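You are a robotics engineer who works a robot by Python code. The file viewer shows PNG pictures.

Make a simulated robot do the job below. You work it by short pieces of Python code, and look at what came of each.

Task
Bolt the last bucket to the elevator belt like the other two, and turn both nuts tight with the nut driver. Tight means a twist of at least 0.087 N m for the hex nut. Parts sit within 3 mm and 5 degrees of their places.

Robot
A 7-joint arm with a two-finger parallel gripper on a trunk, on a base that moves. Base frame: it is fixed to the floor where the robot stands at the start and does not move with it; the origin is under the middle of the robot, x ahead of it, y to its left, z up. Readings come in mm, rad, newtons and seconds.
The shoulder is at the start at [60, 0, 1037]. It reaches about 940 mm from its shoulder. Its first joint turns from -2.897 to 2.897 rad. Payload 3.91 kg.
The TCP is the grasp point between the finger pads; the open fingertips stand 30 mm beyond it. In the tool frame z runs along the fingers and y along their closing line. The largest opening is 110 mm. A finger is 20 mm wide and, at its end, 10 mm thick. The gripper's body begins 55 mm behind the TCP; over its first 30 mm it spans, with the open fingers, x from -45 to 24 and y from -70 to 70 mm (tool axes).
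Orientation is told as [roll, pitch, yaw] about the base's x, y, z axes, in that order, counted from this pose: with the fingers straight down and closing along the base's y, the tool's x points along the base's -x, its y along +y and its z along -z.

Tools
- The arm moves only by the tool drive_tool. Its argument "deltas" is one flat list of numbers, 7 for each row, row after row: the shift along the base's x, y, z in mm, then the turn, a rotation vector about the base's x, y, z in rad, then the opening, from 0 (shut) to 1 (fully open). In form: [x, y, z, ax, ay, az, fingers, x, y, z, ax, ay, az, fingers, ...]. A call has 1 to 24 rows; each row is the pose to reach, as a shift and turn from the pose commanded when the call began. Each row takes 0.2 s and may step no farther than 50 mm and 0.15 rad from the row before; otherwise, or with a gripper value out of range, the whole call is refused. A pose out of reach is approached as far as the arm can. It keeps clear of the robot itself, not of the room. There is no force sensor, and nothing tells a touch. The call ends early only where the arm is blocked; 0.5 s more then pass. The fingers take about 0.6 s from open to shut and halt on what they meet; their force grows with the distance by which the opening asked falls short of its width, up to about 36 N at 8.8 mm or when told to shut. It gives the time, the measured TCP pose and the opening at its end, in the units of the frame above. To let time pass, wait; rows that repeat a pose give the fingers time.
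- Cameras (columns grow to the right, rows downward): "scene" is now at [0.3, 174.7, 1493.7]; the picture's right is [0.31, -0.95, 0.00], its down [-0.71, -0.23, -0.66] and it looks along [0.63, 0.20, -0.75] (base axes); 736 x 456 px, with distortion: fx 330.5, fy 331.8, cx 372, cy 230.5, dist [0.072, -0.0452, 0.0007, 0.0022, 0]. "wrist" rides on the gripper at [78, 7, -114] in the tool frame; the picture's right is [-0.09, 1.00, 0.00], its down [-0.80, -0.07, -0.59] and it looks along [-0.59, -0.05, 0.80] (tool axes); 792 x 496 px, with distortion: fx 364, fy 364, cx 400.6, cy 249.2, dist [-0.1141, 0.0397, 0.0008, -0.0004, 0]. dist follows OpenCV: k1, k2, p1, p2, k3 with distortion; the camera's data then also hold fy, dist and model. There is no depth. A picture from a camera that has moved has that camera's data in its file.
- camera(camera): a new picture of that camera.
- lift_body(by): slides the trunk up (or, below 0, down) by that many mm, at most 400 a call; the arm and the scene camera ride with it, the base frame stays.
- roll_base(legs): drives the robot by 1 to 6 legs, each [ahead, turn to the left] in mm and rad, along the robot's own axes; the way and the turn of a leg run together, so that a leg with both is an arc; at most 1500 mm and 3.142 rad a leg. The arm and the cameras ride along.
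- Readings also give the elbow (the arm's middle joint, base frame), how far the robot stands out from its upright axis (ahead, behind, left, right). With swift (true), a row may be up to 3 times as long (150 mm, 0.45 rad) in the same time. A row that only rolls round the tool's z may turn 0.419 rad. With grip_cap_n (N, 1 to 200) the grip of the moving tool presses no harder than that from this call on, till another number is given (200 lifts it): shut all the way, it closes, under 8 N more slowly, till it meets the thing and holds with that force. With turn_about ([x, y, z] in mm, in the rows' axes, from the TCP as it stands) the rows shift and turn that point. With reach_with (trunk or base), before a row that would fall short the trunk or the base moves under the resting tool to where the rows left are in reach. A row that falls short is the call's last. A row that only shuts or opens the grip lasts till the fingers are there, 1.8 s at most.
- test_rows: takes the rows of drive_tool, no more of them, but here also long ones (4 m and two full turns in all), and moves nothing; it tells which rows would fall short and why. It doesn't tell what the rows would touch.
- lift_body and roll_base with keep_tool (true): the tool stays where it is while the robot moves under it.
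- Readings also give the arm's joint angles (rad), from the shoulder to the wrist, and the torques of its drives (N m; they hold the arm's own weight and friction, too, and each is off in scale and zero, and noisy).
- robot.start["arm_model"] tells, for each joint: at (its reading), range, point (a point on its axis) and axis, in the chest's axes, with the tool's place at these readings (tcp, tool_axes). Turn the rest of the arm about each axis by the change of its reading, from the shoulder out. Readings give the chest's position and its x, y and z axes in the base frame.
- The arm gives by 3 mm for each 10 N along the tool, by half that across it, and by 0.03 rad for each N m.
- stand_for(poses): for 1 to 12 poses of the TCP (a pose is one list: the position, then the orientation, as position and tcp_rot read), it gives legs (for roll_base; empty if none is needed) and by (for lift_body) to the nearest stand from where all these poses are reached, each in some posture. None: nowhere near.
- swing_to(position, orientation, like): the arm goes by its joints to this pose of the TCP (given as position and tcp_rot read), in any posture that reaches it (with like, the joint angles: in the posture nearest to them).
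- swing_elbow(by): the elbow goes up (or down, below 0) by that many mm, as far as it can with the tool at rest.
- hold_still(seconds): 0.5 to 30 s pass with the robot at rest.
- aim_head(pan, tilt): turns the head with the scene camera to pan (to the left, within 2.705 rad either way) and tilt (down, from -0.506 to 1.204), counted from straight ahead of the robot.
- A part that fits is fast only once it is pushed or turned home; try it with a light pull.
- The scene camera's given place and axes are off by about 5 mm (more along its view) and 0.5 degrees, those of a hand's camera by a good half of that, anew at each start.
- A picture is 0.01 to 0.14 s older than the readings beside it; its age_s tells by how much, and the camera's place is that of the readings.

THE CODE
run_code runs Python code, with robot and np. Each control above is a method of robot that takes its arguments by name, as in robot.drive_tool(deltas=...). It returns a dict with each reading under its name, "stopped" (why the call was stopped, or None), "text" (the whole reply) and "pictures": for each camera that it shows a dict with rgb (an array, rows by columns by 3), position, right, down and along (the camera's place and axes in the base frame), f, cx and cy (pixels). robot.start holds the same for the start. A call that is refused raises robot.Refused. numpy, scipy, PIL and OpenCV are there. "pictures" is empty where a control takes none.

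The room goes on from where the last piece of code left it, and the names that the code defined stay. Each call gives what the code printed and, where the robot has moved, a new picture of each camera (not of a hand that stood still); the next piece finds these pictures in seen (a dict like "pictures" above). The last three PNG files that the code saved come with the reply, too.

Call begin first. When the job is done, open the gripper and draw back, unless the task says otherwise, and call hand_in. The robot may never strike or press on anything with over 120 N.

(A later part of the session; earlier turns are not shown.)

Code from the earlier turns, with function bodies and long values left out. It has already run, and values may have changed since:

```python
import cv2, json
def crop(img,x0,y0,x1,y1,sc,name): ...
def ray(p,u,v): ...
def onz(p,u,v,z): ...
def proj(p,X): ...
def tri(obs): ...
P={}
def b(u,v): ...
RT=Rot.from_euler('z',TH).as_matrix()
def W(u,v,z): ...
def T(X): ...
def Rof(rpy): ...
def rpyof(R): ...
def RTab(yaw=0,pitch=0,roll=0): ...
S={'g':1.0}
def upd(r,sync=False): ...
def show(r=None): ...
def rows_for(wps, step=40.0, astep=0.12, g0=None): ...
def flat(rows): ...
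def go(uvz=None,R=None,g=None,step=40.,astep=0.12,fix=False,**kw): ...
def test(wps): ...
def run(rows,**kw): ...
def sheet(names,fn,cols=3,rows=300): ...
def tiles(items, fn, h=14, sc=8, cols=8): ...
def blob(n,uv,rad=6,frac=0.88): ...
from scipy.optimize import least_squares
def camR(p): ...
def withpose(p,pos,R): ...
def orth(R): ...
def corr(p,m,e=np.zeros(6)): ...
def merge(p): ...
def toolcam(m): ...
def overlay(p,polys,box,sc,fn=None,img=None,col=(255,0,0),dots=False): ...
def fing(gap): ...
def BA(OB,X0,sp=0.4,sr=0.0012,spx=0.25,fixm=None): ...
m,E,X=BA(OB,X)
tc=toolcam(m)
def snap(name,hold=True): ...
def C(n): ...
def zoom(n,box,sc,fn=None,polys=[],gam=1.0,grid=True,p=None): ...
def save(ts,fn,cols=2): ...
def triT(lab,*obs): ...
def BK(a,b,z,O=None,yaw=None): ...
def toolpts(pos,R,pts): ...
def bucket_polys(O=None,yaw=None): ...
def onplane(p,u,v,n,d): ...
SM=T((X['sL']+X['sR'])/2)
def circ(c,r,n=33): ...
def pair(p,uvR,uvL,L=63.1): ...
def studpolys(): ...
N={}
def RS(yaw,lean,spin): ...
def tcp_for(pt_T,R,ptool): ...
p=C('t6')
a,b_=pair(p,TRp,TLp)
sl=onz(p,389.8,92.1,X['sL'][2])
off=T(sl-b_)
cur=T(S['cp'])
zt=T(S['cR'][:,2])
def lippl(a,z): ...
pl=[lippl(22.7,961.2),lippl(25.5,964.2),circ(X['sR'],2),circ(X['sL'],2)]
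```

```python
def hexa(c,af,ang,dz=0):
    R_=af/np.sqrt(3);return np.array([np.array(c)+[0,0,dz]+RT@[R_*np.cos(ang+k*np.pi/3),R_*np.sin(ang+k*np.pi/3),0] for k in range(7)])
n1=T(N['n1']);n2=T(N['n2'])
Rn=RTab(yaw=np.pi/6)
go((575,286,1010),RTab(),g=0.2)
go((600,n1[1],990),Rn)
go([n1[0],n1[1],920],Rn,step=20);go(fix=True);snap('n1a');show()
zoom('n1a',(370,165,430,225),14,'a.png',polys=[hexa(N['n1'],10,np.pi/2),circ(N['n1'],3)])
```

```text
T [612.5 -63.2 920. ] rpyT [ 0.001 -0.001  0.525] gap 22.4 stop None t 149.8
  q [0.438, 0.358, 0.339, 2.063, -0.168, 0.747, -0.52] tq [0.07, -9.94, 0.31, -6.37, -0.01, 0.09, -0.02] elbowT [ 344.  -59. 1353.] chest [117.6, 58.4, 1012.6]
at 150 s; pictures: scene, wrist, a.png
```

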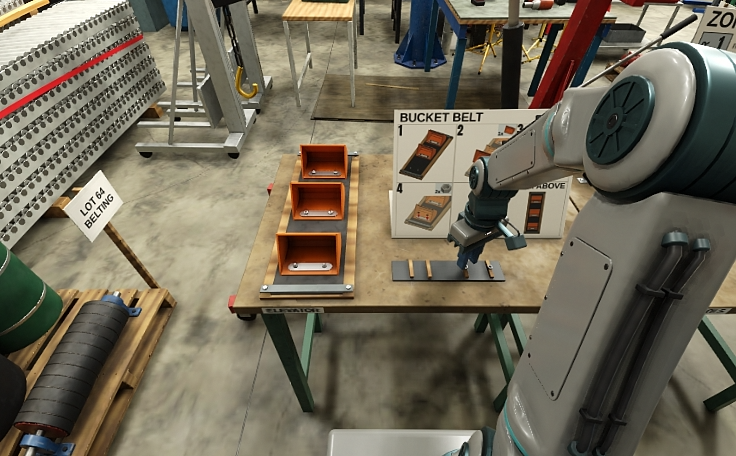

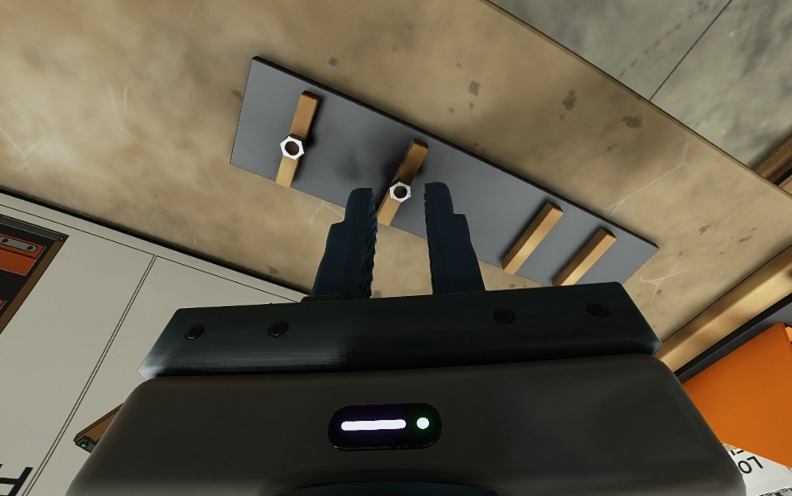

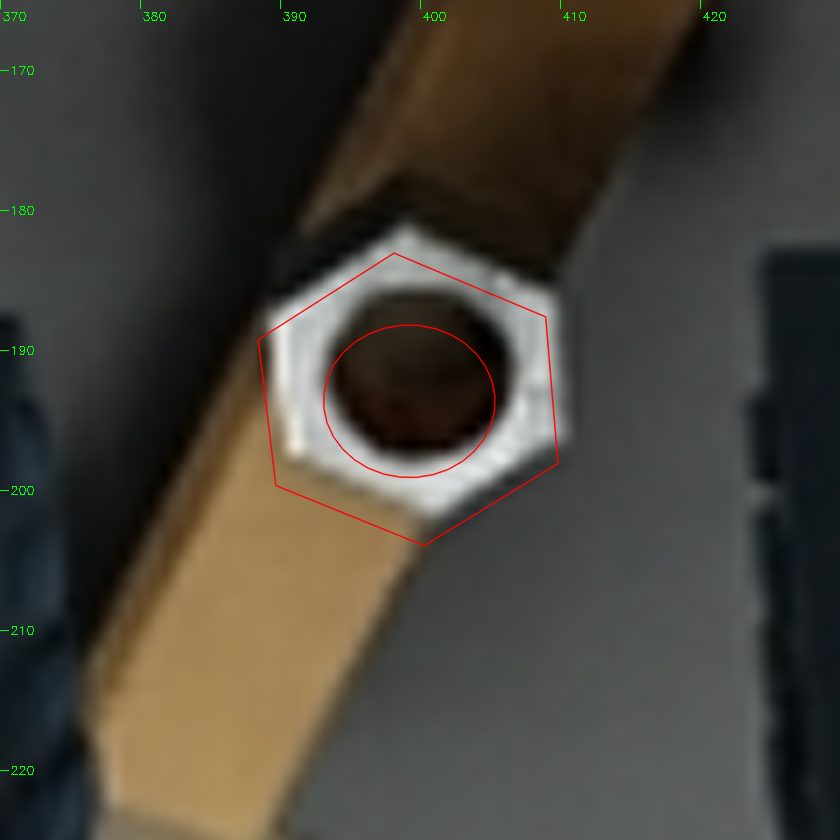

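```python
def intool(n,Xw): 
    p=C(n); Rt=camR(p)@camR(tc).T; tp=p['position']-Rt@tc['position']; return Rt.T@(Xw-tp)
q=onz(C('n1a'),399.9,191.5,877.3);nt=intool('n1a',q);print(T(q),nt)
d=T(S['cR']@(nt-[0,0,26.5]));print(d)
cur=T(S['cp'])
go(cur+[d[0],d[1],-6],g=17/110);go(cur+d,step=4);snap('n1b');show()
pt=withpose(P['n1b'],tc['position'],camR(tc))
def hext(c,af=10): 
    R_=af/np.sqrt(3);return np.array([np.array(c)+[R_*np.cos(k*np.pi/3),R_*np.sin(k*np.pi/3),0] for k in range(7)])
zoom('n1b',(370,175,430,235),14,'a.png',p=pt,polys=[hext([0,0,26.5]),hext([0,0,31.5])[[4,5,6,1,2]]]+fing(P['n1b']['gap']),gam=0.7)
```

```text
[612.039 -63.34  877.3  ] [-0.081 -0.054 42.851]
[  0.097  -0.006 -16.351]
T [613.2 -63.8 903.7] rpyT [ 0.001 -0.001  0.525] gap 17.2 stop None t 152.0
  q [0.428, 0.389, 0.326, 2.072, -0.185, 0.707, -0.508] tq [0.25, -10.19, 0.68, -5.96, 0.01, 0.05, -0.01] elbowT [ 357.  -62. 1349.] chest [117.6, 58.3, 1012.6]
at 152 s; pictures: scene, wrist, a.png
```

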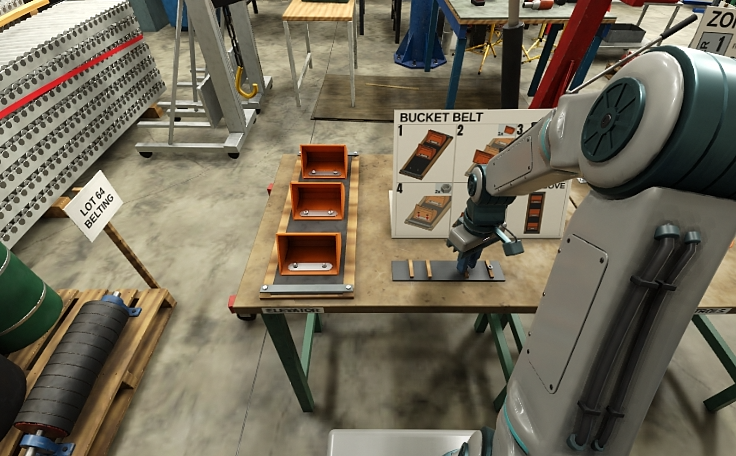

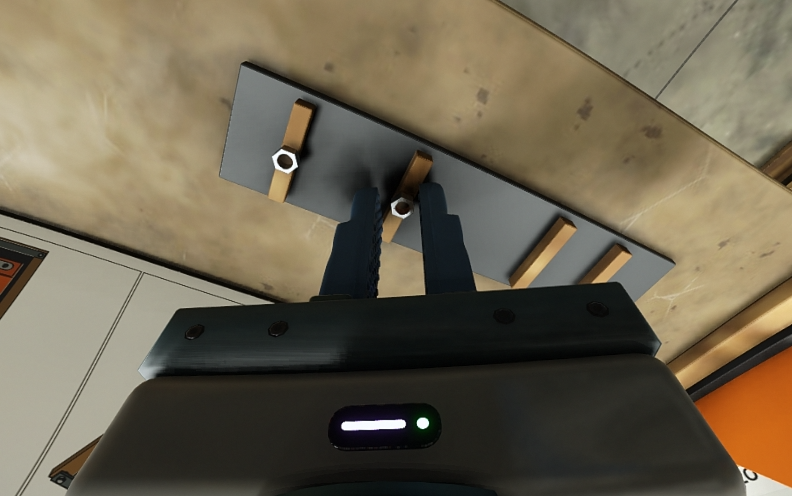

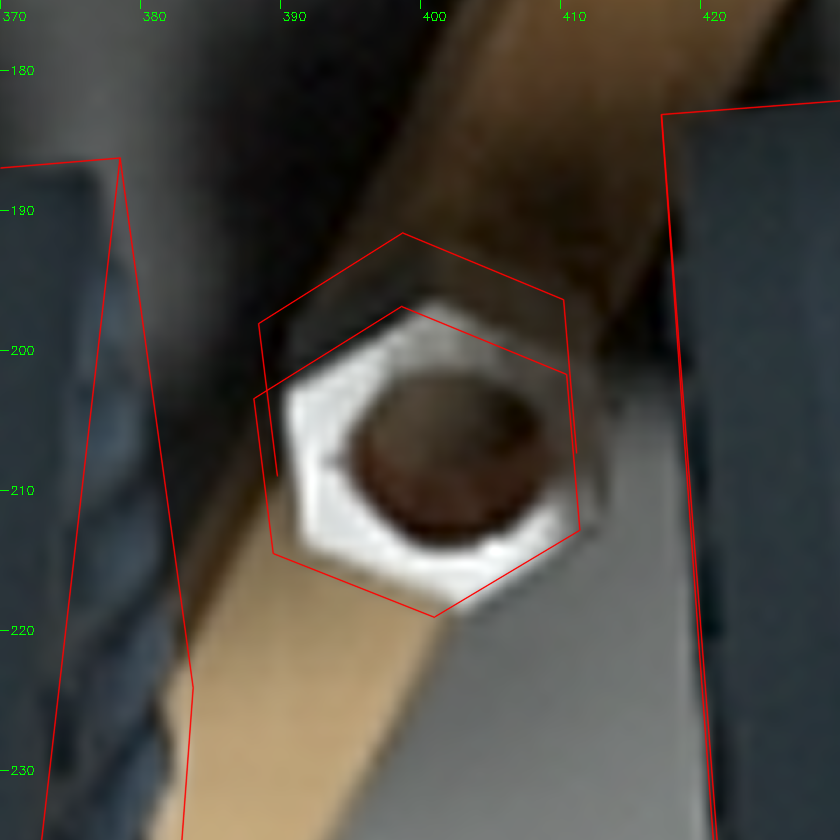

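```python
cur=T(S['cp'])+T(S['cR']@[0,0.7,0])
go(cur);go(g=0,grip_cap_n=15);snap('n1c');show()
go(cur+[0,0,20],step=5);snap('n1d');show()
def tz(n,box=(375,180,425,230),sc=14,polys=None,gam=0.7):
    pt=withpose(P[n],tc['position'],camR(tc))
    return zoom(n,box,sc,p=pt,polys=polys if polys is not None else [hext([0,0,26.5])],gam=gam)
save([tz('n1c'),tz('n1d')],'a.png')
```

```text
T [613.1 -63.  903.9] rpyT [ 0.001 -0.001  0.525] gap 9.5 stop None t 153.7
  q [0.424, 0.387, 0.326, 2.073, -0.187, 0.707, -0.504] tq [-0.13, -10.14, 0.36, -6.15, 0.0, 0.05, -0.03] elbowT [ 355.  -60. 1353.] chest [117.6, 58.3, 1012.6]
T [612.3 -62.3 922.5] rpyT [ 0.001 -0.001  0.525] gap 9.5 stop None t 155.3
  q [0.436, 0.351, 0.337, 2.061, -0.166, 0.754, -0.524] tq [0.09, -9.83, 0.02, -6.42, -0.06, 0.12, -0.05] elbowT [ 348.  -59. 1358.] chest [117.6, 58.4, 1012.6]
at 155 s; pictures: scene, wrist, a.png
```

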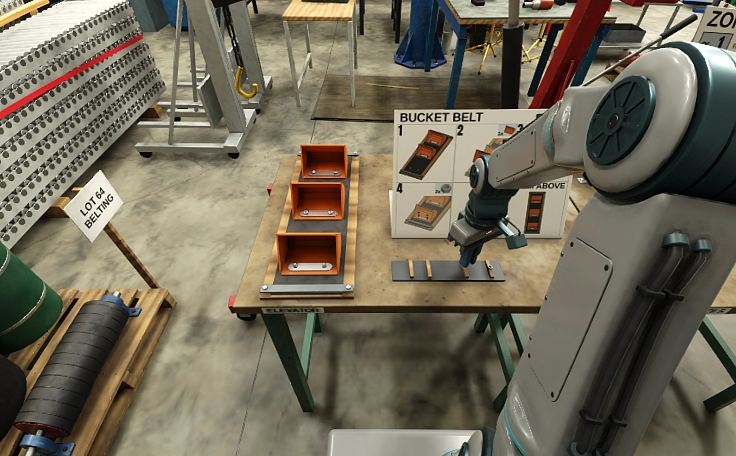

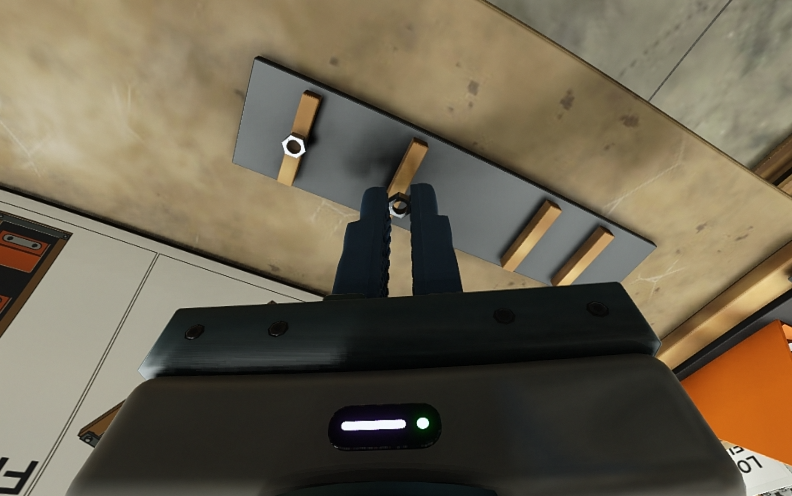

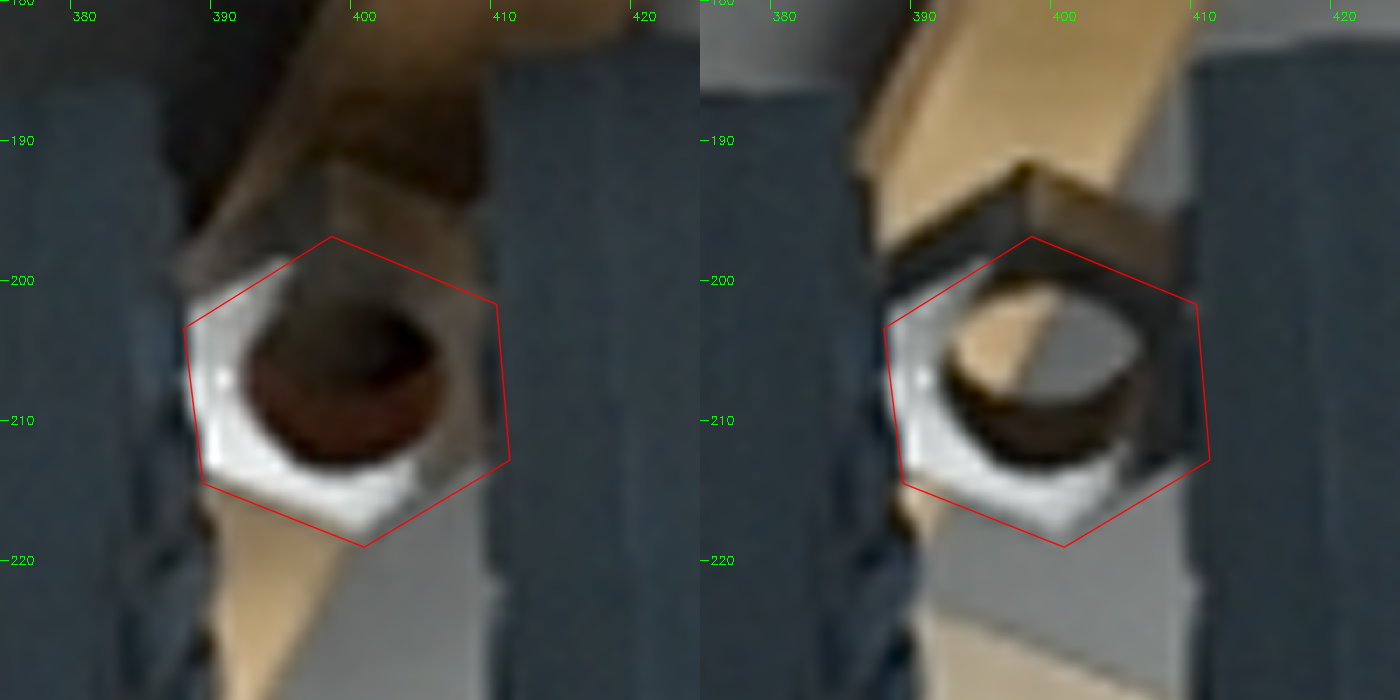

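```python
def localize(n,keys=('hR','hL','sR','sL'),manual={},showfn=None,verbose=True,sp=0.6,sr=0.002):
    E.pop(n,None);p=C(n);obs={}
    for k in keys:
        uv=proj(p,X[k])[0]
        if not(14<uv[0]<778 and 14<uv[1]<290): continue
        d=np.linalg.norm(X[k]-p['position']);rad=(2.4 if k[0]=='s' else 5.5)*364/d
        c=blob(n,uv,rad=rad)
        if c is not None: c=blob(n,c,rad=rad)
        if c is not None and np.linalg.norm(c-uv)<5: obs[k]=c
    obs.update({k:np.array(v) for k,v in manual.items()})
    def f(e):
        c=corr(P[n],m,e)
        return np.concatenate([(proj(c,X[k])[0]-uv)/0.25 for k,uv in obs.items()]+[e/np.array([sp]*3+[sr]*3)])
    o=least_squares(f,np.zeros(6),x_scale=[1]*3+[.003]*3,loss='soft_l1');E[n]=o.x
    if verbose: print(n,'used',{k:(o.fun[2*i:2*i+2]*.25).round(2).tolist() for i,k in enumerate(obs)},'e',o.x.round(3))
    if showfn: tiles([(n,uv,k) for k,uv in obs.items()],showfn,h=14,sc=8,cols=4)
    return obs
def toolpose(n):
    p=C(n); Rt=camR(p)@camR(tc).T; return p['position']-Rt@tc['position'],Rt
sL=T(X['sL']);sR=T(X['sR'])
go((600,-40,1010),step=25)
go((595,sL[1],1010),RTab())
go((598,sL[1],945),step=15)
go((sL[0],sL[1],sL[2]+31.5+9),step=8);snap('a1');show()
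localize('a1',showfn='b.png');print(intool('a1',X['sL']))
zoom('a1',(370,170,430,230),14,'a.png',polys=[circ(X['sL'],2)])
```

```text
T [605.9 318.4 935.6] rpyT [ 0.    -0.002  0.007] gap 9.5 stop None t 161.7
  q [-0.321, 0.557, 0.45, 1.709, -0.29, 0.941, 0.88] tq [-0.14, -12.42, 1.22, -7.43, 0.03, 0.07, -0.02] elbowT [ 402.   88. 1317.] chest [117.0, 58.3, 1011.6]
a1 used {'hR': [-0.36, 0.08], 'hL': [-0.05, 0.17], 'sR': [3.3, -1.74]} e [ 0.122 -0.089 -0.399 -0.003  0.    -0.001]
[ 0.178  1.182 40.369]
at 162 s; pictures: scene, wrist, b.png, a.png
```

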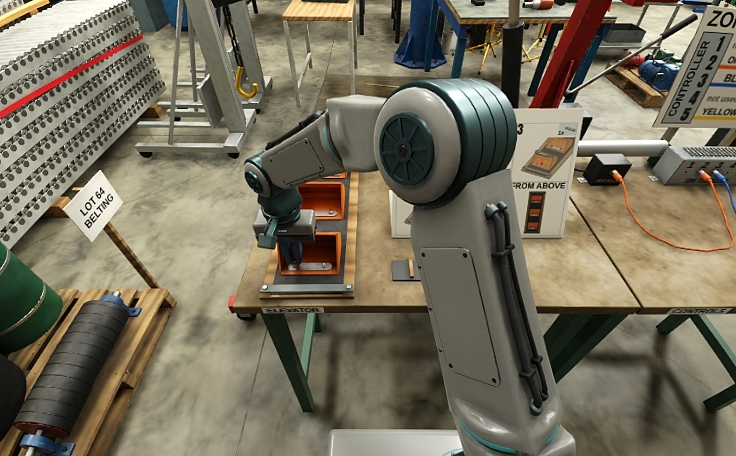

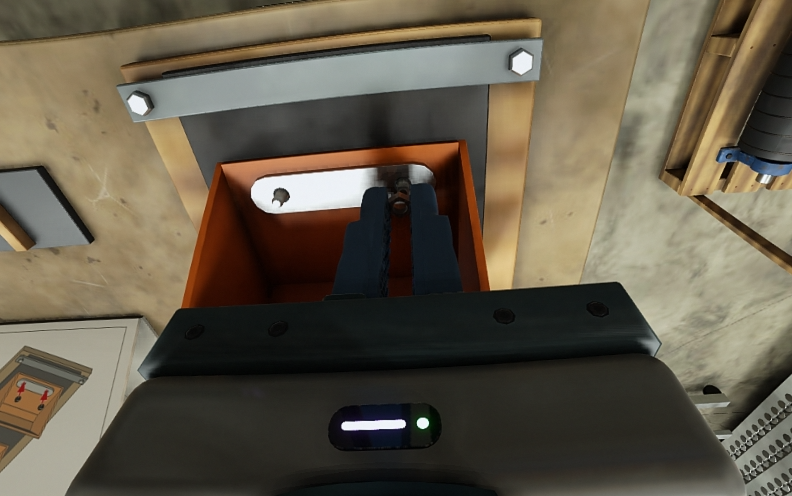

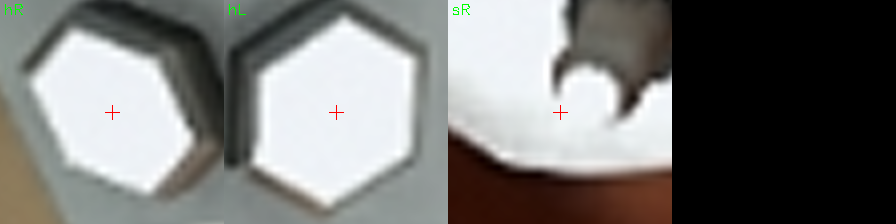

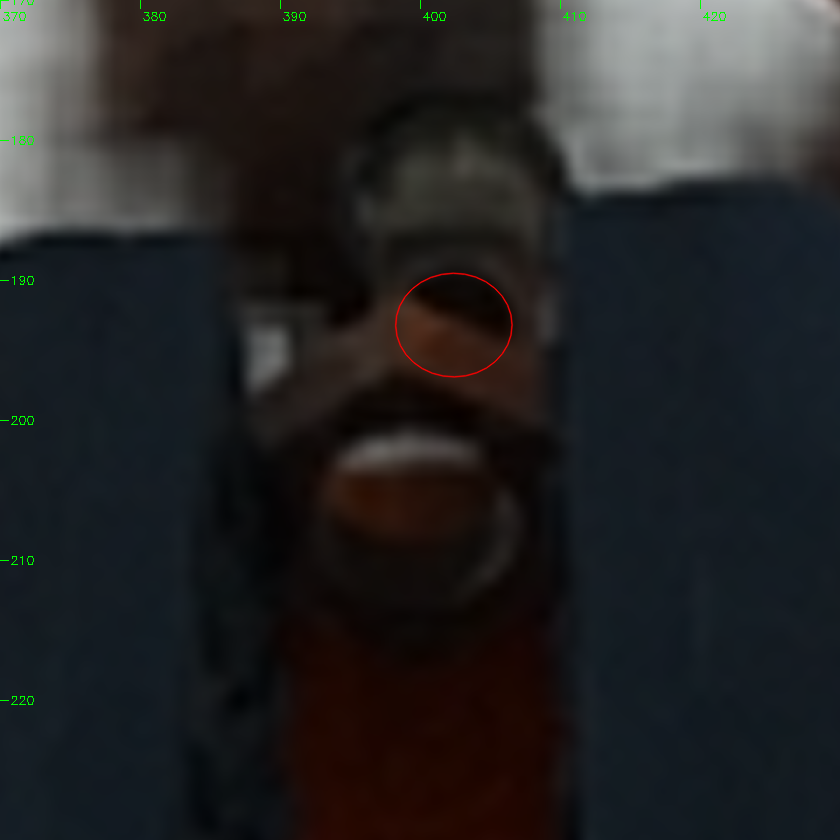

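```python
localize('a1',keys=('hR','hL'));st=intool('a1',X['sL']);print(st)
d=T(S['cR']@[st[0],st[1],0]);cur=T(S['cp'])+d+[0,0,3]
go(cur);snap('a2');localize('a2',keys=('hR','hL'));print(intool('a2',X['sL']))
go(R=RTab(yaw=np.pi/2),astep=0.2*0.7);snap('a3');show();print(intool('a3',X['sL']))
save([zoom(n,(370,170,430,230),14,polys=[circ(X['sL'],2)],gam=0.6) for n in ('a2','a3')],'a.png')
```

```text
a1 used {'hR': [-0.0, -0.04], 'hL': [-0.03, 0.03]} e [ 0.083 -0.51  -0.141 -0.001 -0.    -0.001]
[ 0.163  1.303 40.726]
a2 used {'hR': [-0.01, -0.05], 'hL': [-0.01, 0.06]} e [ 0.285 -0.058 -0.022  0.    -0.    -0.002]
[ 0.2    0.097 43.573]
T [605.3 318.8 939.1] rpyT [ 0.    -0.001  1.565] gap 9.5 stop None t 165.9
  q [-0.073, 0.661, 0.827, 1.702, -0.555, 1.028, -0.475] tq [-0.25, -12.53, 3.23, -6.75, 0.03, 0.05, -0.02] elbowT [ 441.   45. 1295.] chest [117.0, 58.3, 1011.3]
[ 1.225 -0.179 44.02 ]
at 166 s; pictures: scene, wrist, a.png
```

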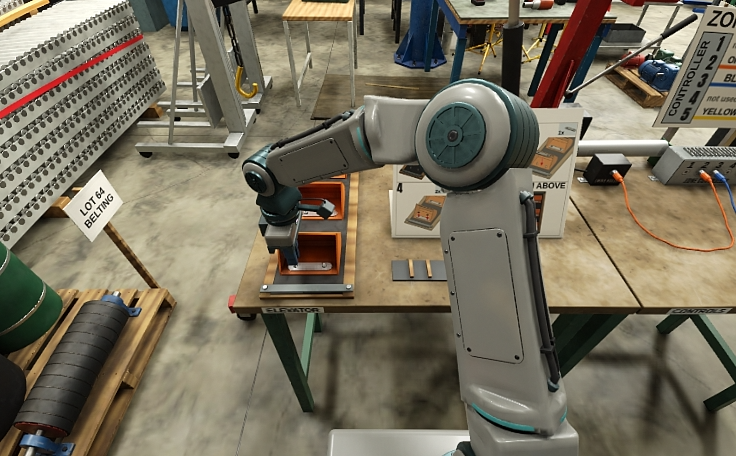

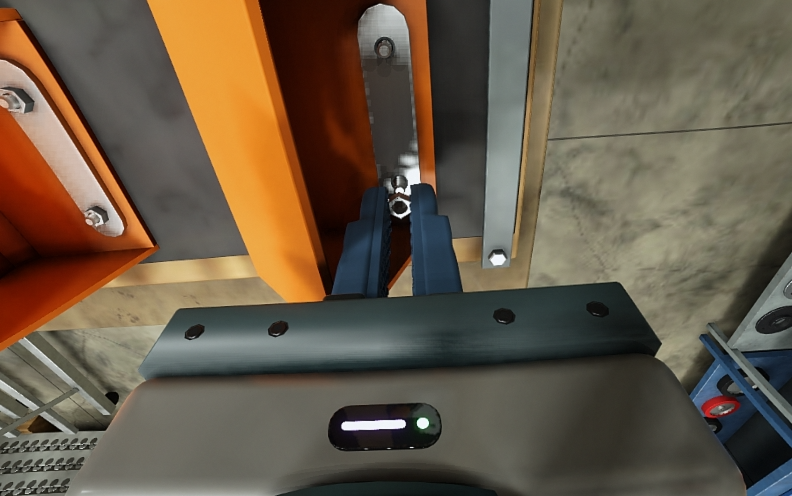

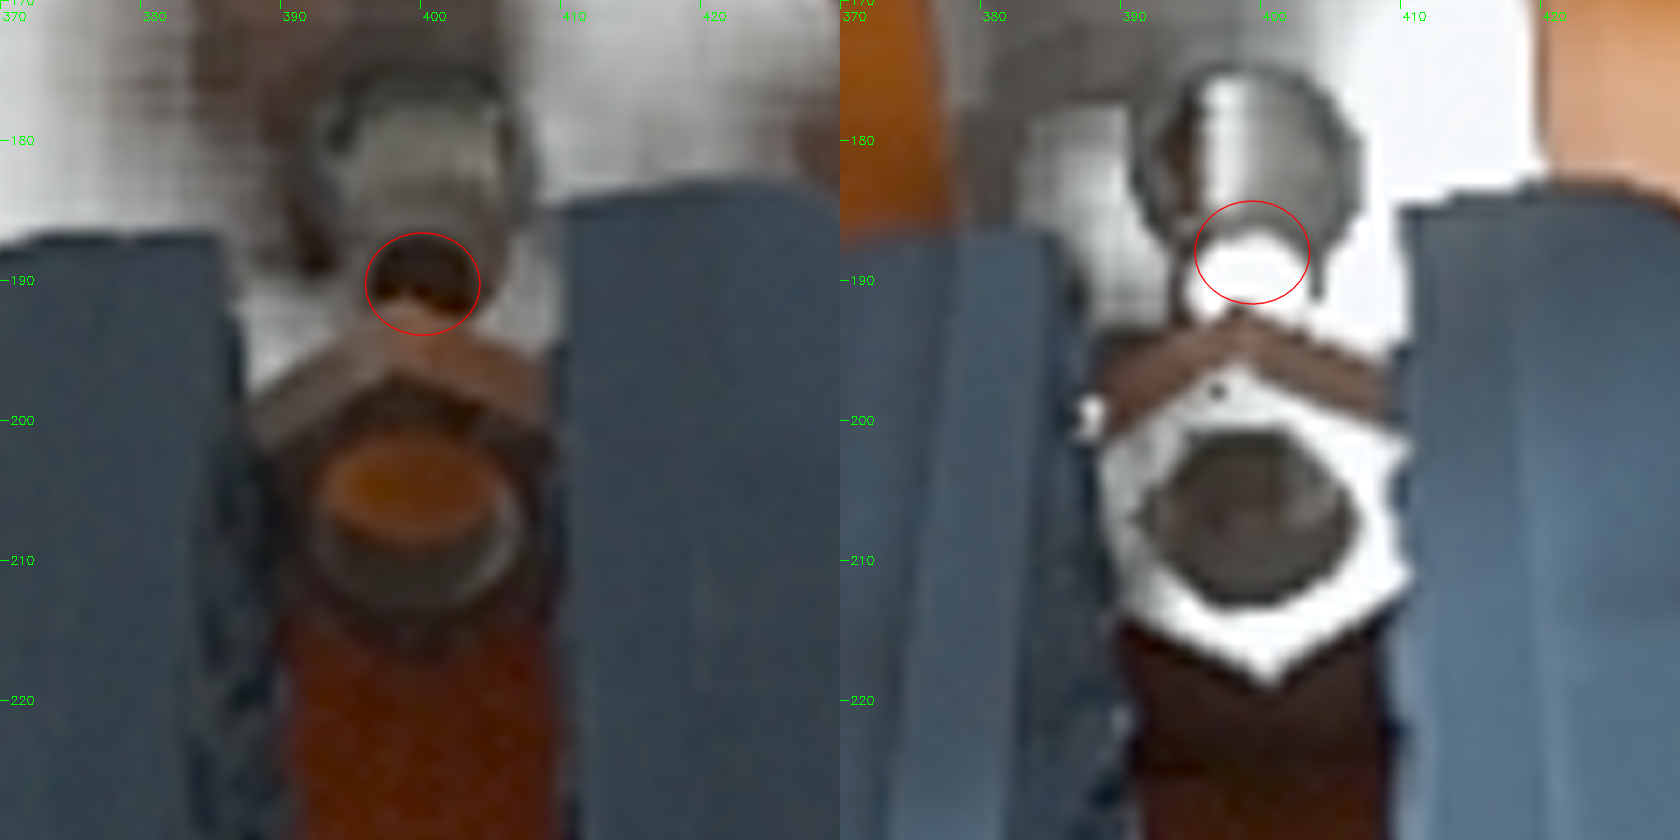

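```python
cur=T(S['cp'])+T(S['cR']@[0,-0.15,0]);A0=cur.copy()
ts=[]
for i,dz in enumerate([10,11.5,12.5,13.5,14.5]):
    go(A0-[0,0,dz],step=3);n='a4_%d'%i;snap(n);localize(n,keys=('hL',),verbose=False)
    print(dz,intool(n,X['sL']).round(2),S['r']['joint torques'],S['r']['finger_gap'])
    ts.append(tz(n,sc=10))
save(ts,'a.png',3)
```

```text
10 [ 1.07 -0.15 32.64] [0.04, -12.59, 3.13, -6.65, 0.02, 0.06, -0.05] 9.5
11.5 [ 1.3  -0.17 31.56] [0.15, -12.5, 3.1, -6.44, 0.01, 0.08, -0.05] 9.5
12.5 [ 0.53 -0.08 30.27] [0.09, -12.33, 3.43, -6.27, 0.04, 0.11, -0.02] 9.5
13.5 [ 0.51 -0.08 29.2 ] [0.14, -12.41, 3.51, -6.46, 0.0, 0.09, -0.04] 9.5
14.5 [ 0.3   0.21 28.44] [0.31, -12.45, 3.51, -6.2, 0.01, 0.08, -0.03] 9.5
at 171 s; pictures: scene, wrist, a.png
```

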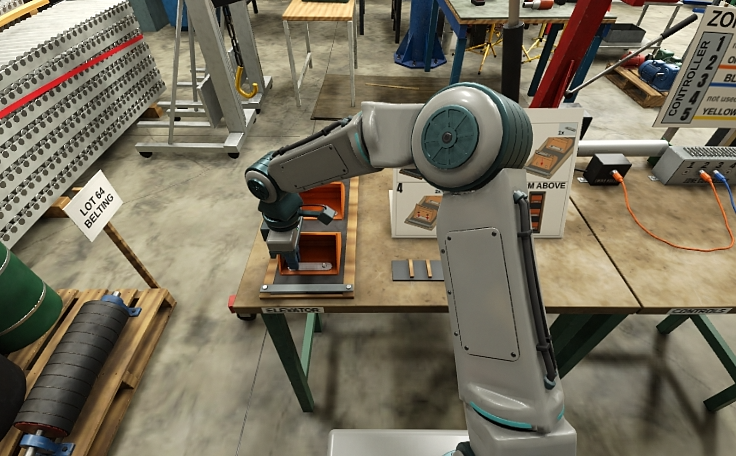

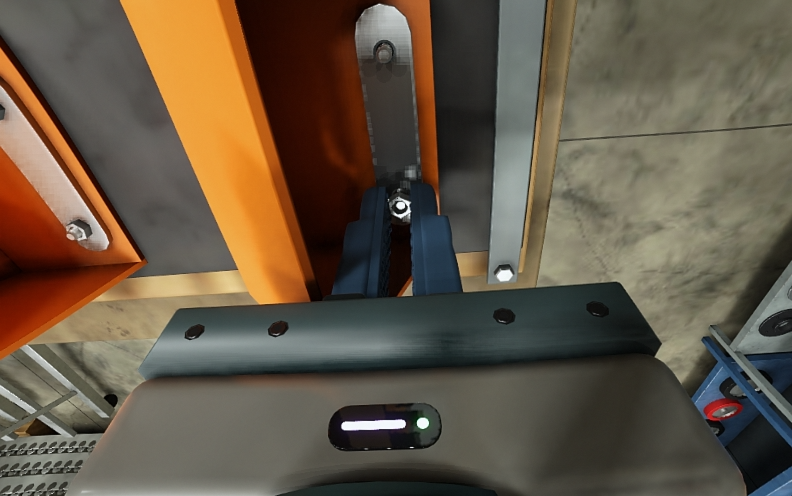

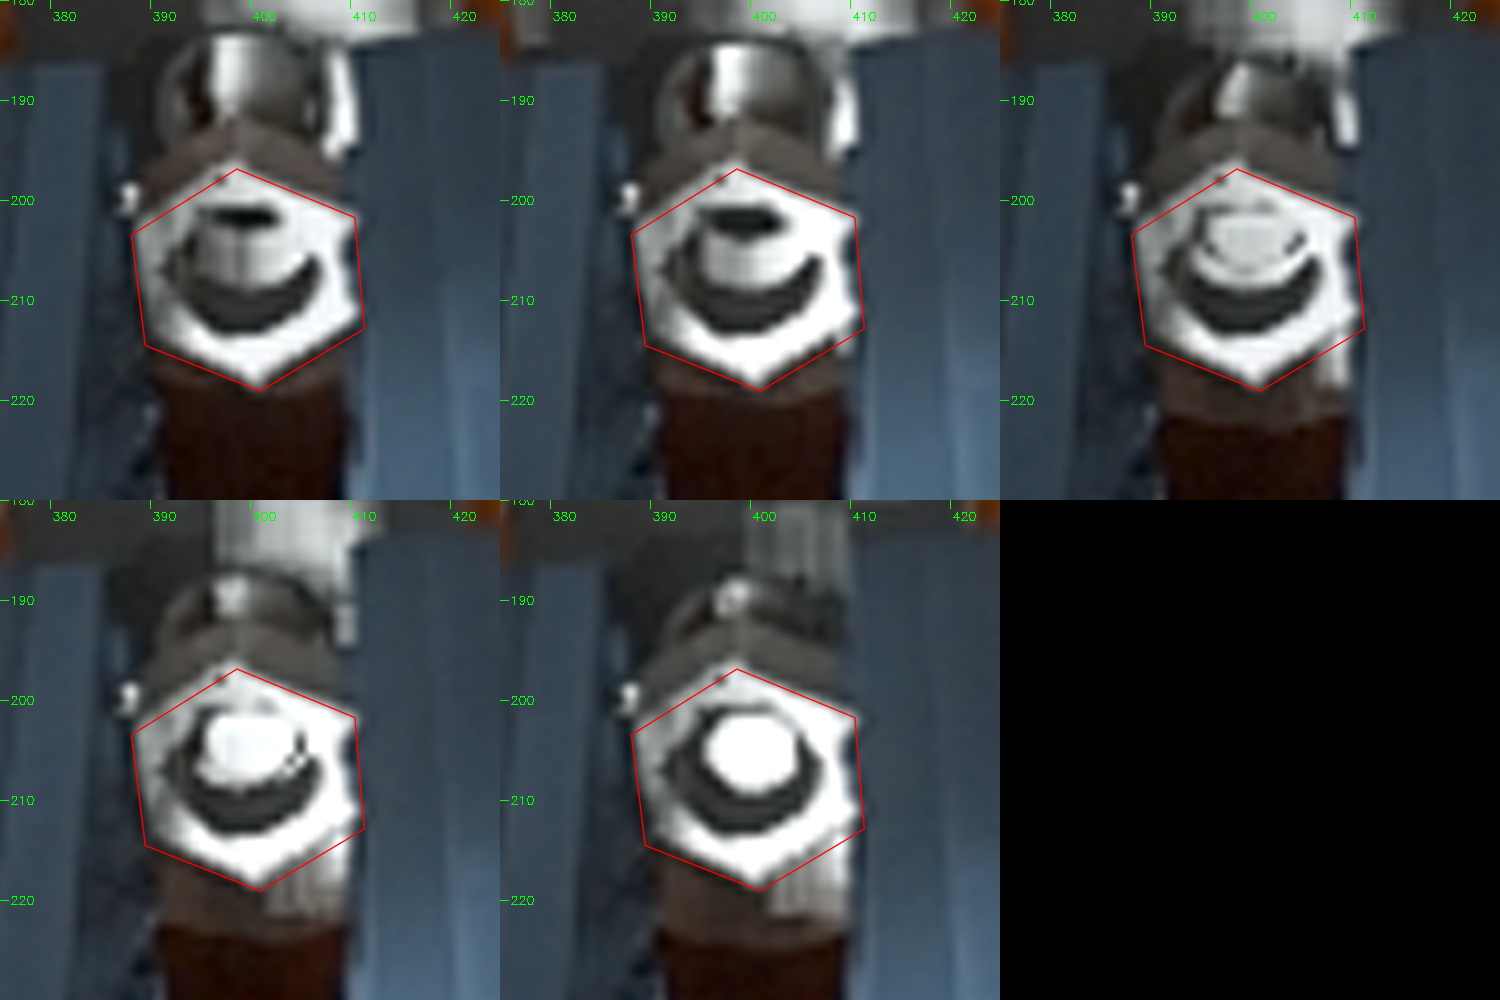

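```python
ts=[]
for i,dz in enumerate([15.3,16.1]):
    go(A0-[0,0,dz],step=3);n='a5_%d'%i;snap(n);localize(n,keys=('hL',),verbose=False)
    print(dz,intool(n,X['sL']).round(2),S['r']['joint torques'],S['r']['finger_gap'])
    ts.append(tz(n,sc=10))
save(ts,'a.png',3)
def shift(n0,n1,box):
    x0,y0,x1,y1=box
    a=cv2.cvtColor(P[n0]['rgb'],cv2.COLOR_RGB2GRAY).astype(np.float32);b=cv2.cvtColor(P[n1]['rgb'],cv2.COLOR_RGB2GRAY).astype(np.float32)
    w=np.array([[1,0,x0],[0,1,y0]],np.float32)
    _,w=cv2.findTransformECC(a[y0:y1,x0:x1],b,w,cv2.MOTION_TRANSLATION,(3,100,1e-6),None,1)
    return (w[:,2]-[x0,y0]).round(2)
ns=['a4_%d'%i for i in range(5)]+['a5_0','a5_1']
for a,b_ in zip(ns,ns[1:]): print(b_,shift(a,b_,(488,255,520,285)),shift(a,b_,(55,210,105,255)))
```

```text
15.3 [ 0.23  0.14 28.57] [0.19, -12.6, 3.53, -6.59, -0.03, 0.09, -0.05] 9.5
16.1 [ 0.76  0.17 27.19] [0.26, -12.52, 3.29, -6.45, 0.01, 0.11, -0.03] 9.5
a4_1 [0.53 1.08] [-1.52  0.91]
a4_2 [0.57 2.37] [-0.93  2.3 ]
a4_3 [0.45 1.15] [-1.6   0.99]
a4_4 [0.77 1.1 ] [-1.53  0.97]
a5_0 [-0.2  -0.12] [ 0.08 -0.18]
a5_1 [0.53 1.15] [-1.62  1.02]
at 173 s; pictures: scene, wrist, a.png
```

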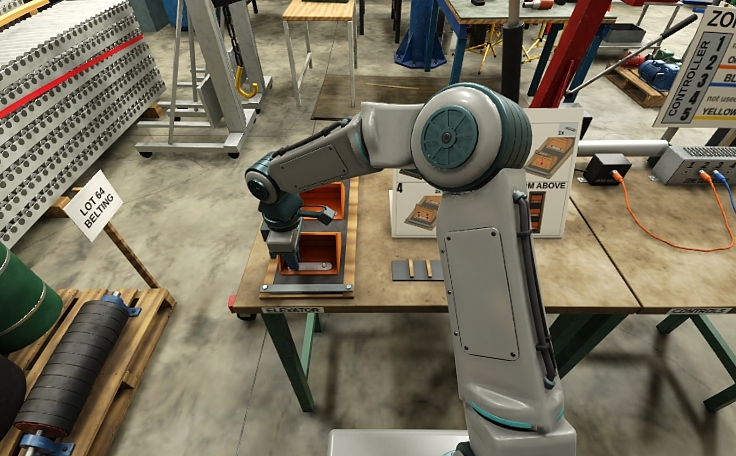

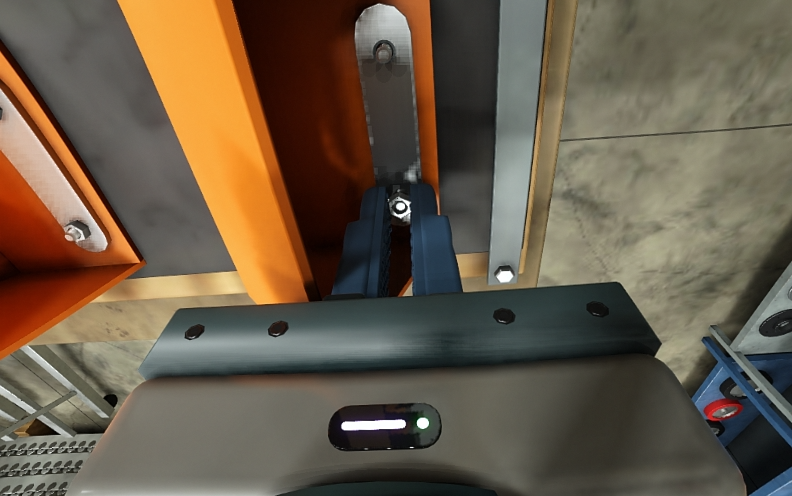

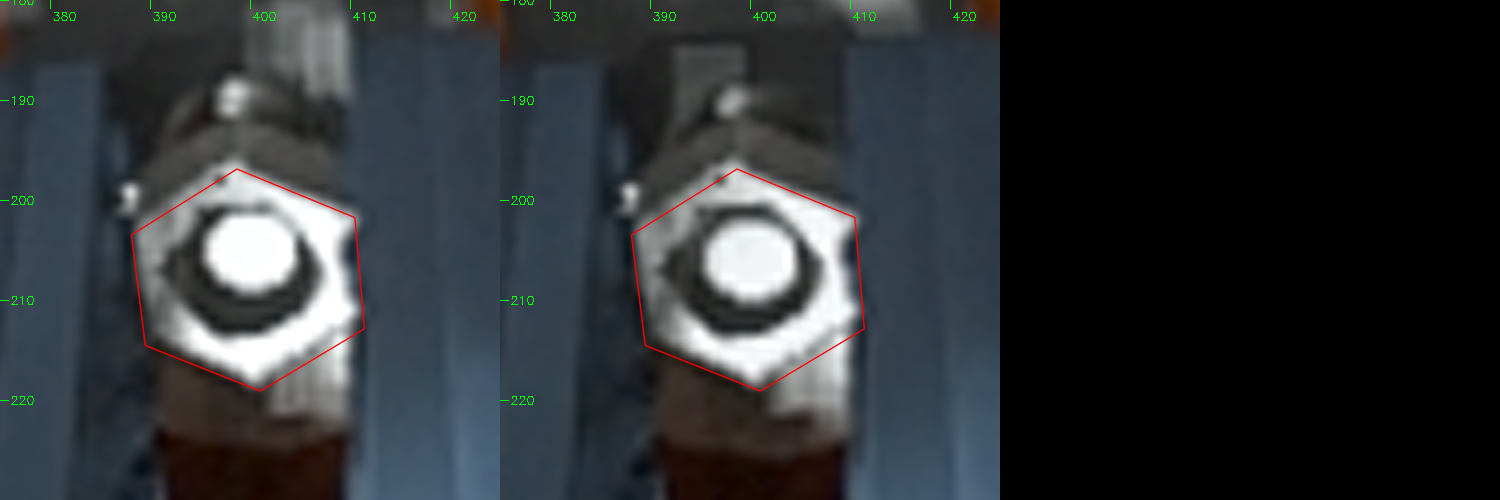

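```python
go(A0-[0,0,14.2]);go(R=RTab(yaw=0.3));
ts=[]
for i,dz in enumerate([16,17.2,18.4,19.6]):
    go(A0-[0,0,dz],step=3);n='a6_%d'%i;snap(n);localize(n,keys=('hL','hR'),verbose=False)
    print(dz,intool(n,X['sL']).round(2),S['r']['joint torques'],S['r']['finger_gap'])
    ts.append(tz(n,sc=10))
    if S['r']['joint torques'][3]>-5: break
save(ts,'a.png',3)
```

```text
16 [ 0.43  0.01 27.94] [0.24, -12.85, 1.71, -6.79, 0.02, 0.11, -0.04] 9.5
17.2 [ 0.53 -0.08 26.8 ] [-0.63, -12.48, 2.48, -5.64, 0.3, 0.36, -0.04] 9.5
18.4 [ 0.54 -0.06 26.81] [-0.32, -11.56, 2.2, -5.78, 0.18, 0.06, -0.03] 9.5
19.6 [ 0.53 -0.06 26.79] [-0.46, -11.07, 2.16, -4.57, 0.34, 0.21, -0.06] 9.5
at 180 s; pictures: scene, wrist, a.png
```

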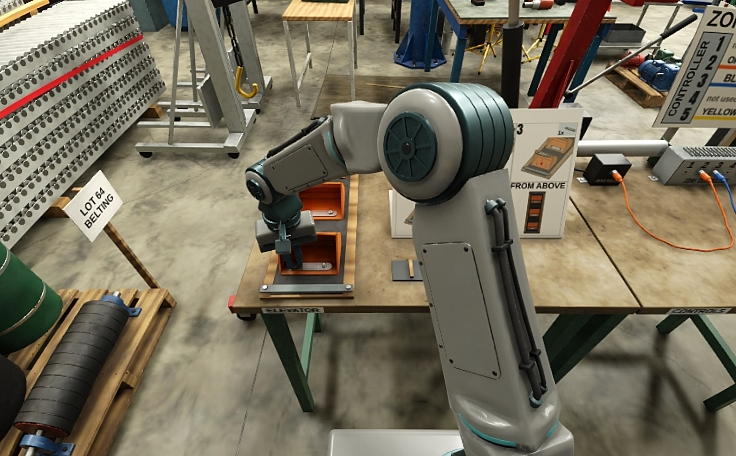

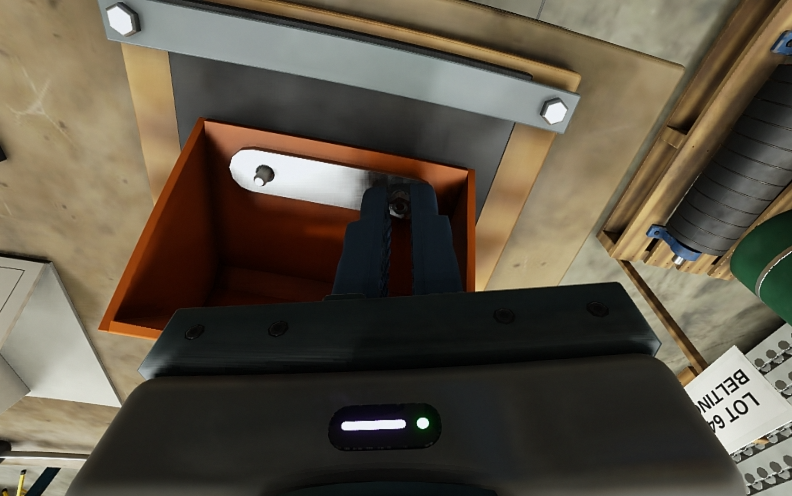

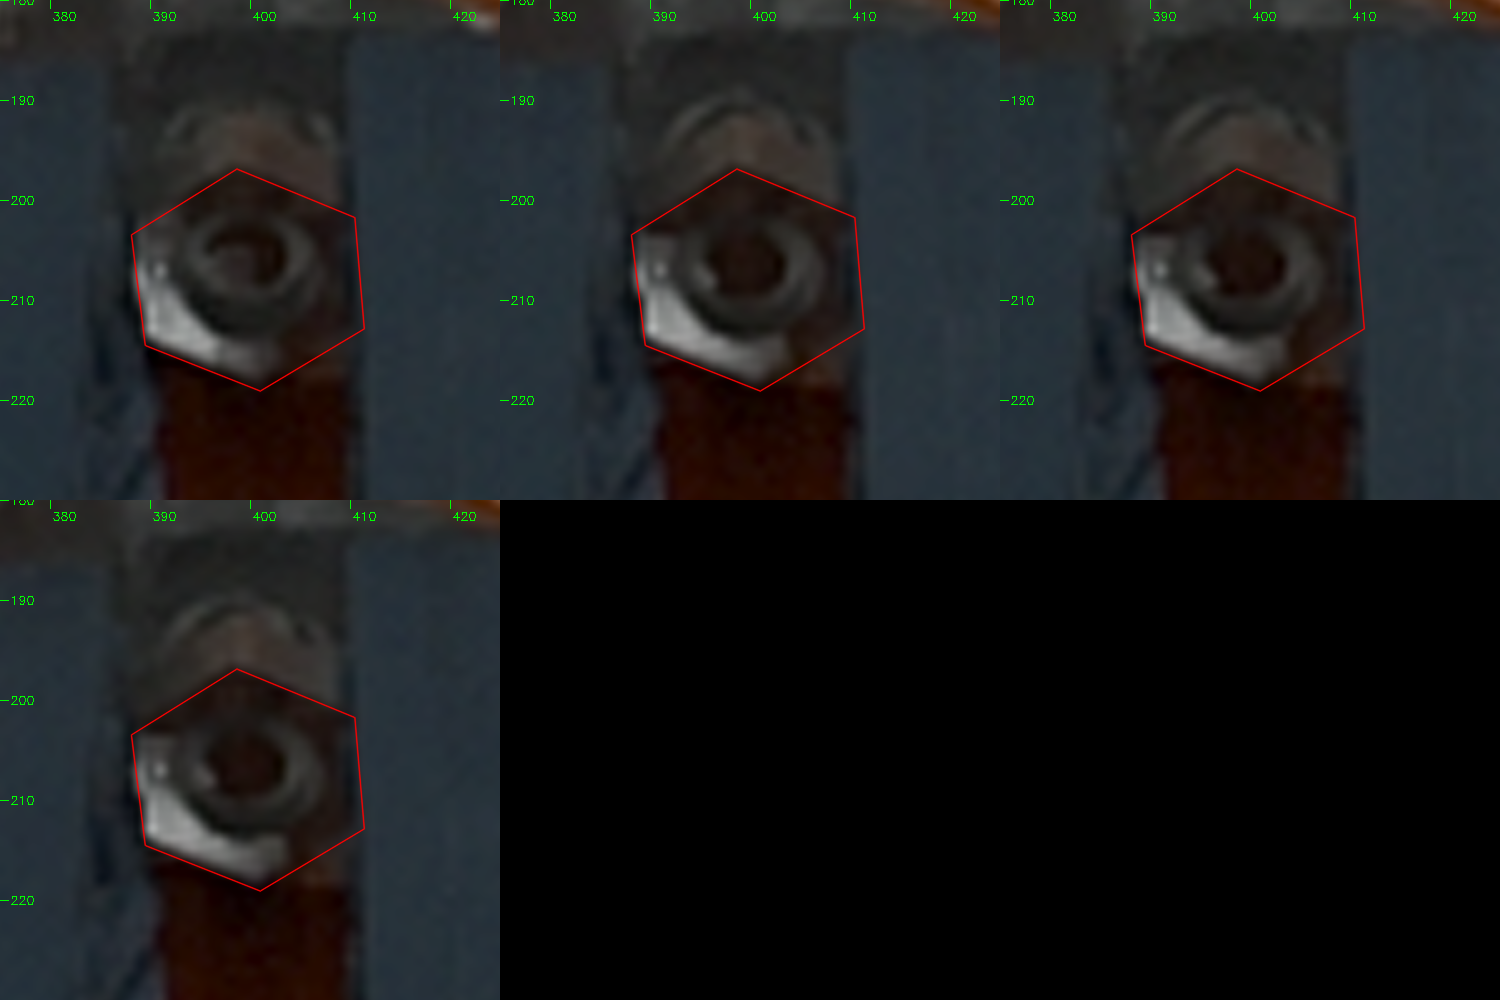

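```python
def st(n,k='sL'):
    snap(n);localize(n,keys=('hL','hR'),verbose=False)
    print(n,intool(n,X[k]).round(2),'cmdz',round(T(S['cp'])[2],1),'yaw',round(rpyof(RT.T@S['R'])[2],3),S['r']['joint torques'],S['r']['finger_gap'])
go(A0-[0,0,18.6])
go(R=RTab(yaw=-0.5),astep=0.1);st('a7')
go(A0-[0,0,14.5],step=1);st('a8')
save([tz(n,sc=10) for n in ('a7','a8')],'a.png',3)
```

```text
a7 [ 0.47  0.02 26.36] cmdz 919.6 yaw -0.497 [-0.21, -11.91, 1.28, -5.92, 0.2, 0.02, -0.01] 9.5
a8 [ 0.54  0.09 26.28] cmdz 923.7 yaw -0.496 [-0.03, -15.63, 1.69, -10.33, 0.05, -0.11, -0.05] 9.5
at 184 s; pictures: scene, wrist, a.png
```

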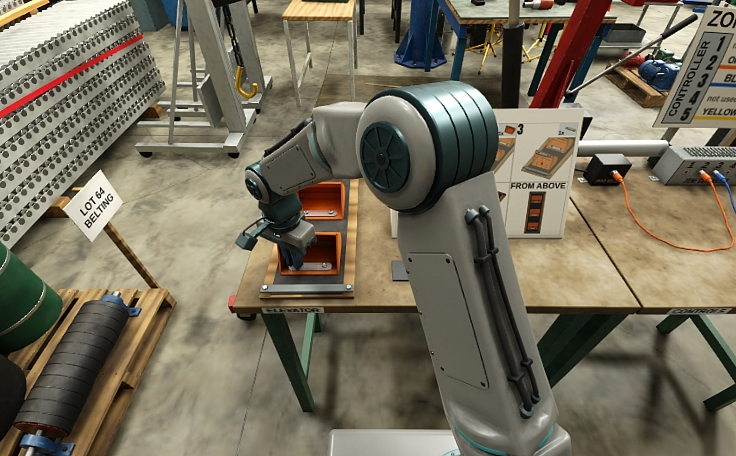

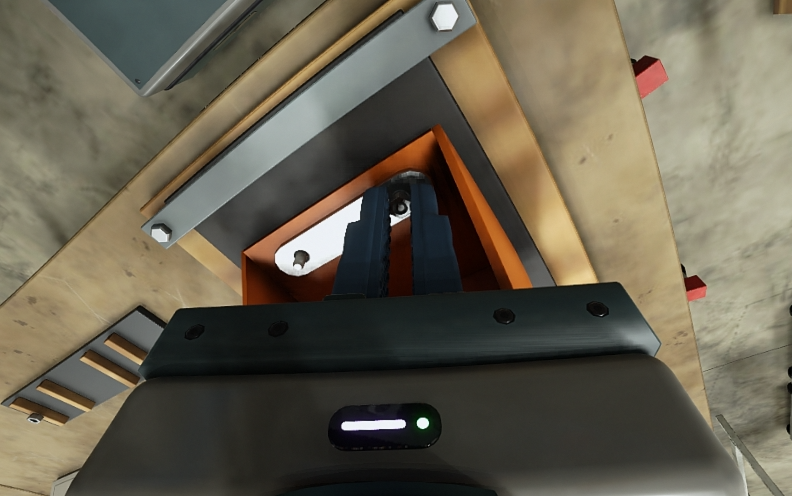

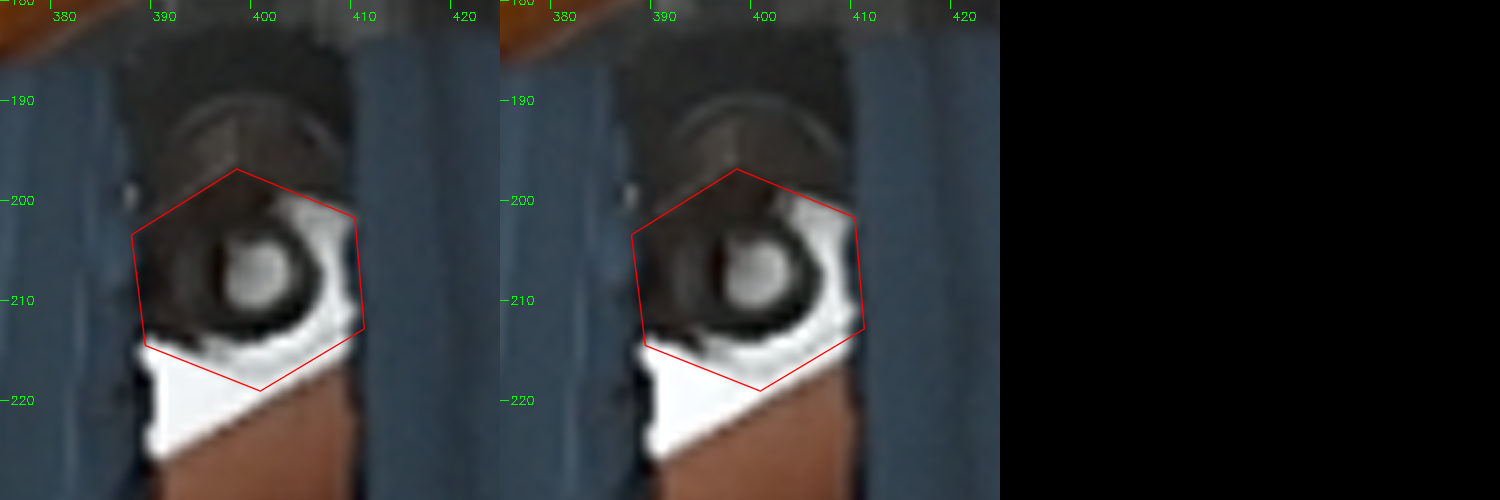

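```python
go(A0-[0,0,17.2]);go(g=14/110);snap('a9');show()
nutang={'sL':-0.497}
go(T(S['cp'])+[0,0,12],step=4);go(R=RTab(yaw=0));snap('a10')
go(T(S['cp'])+[-10,0,75],step=15)
go((600,n2[1],1000),Rn,g=0.2)
go([n2[0]-1,n2[1],920],Rn,step=20);go(fix=True);snap('n2a');show()
save([tz('a10',box=(370,165,430,225),polys=[]),zoom('n2a',(370,165,430,225),14,polys=[hexa(N['n2'],10,np.pi/2),circ(N['n2'],3)])],'a.png')
print(proj(C('n2a'),N['n2']))
```

```text
T [604.  318.6 920.4] rpyT [-0.006 -0.002 -0.495] gap 14.3 stop None t 185.9
  q [-0.408, 0.565, 0.337, 1.714, -0.229, 0.908, 1.335] tq [0.02, -12.83, 1.04, -7.28, -0.03, 0.08, -0.02] elbowT [ 400.  105. 1314.] chest [117.6, 59.2, 1011.8]
T [ 611.5 -116.7  921.7] rpyT [-0.001 -0.001  0.523] gap 22.6 stop None t 195.8
  q [0.531, 0.374, 0.307, 2.028, -0.159, 0.761, -0.649] tq [0.16, -10.13, 0.13, -6.5, 0.0, 0.09, -0.03] elbowT [ 346.  -78. 1355.] chest [117.7, 59.5, 1013.1]
[[396.623 192.591]]
at 196 s; pictures: scene, wrist, a.png
```

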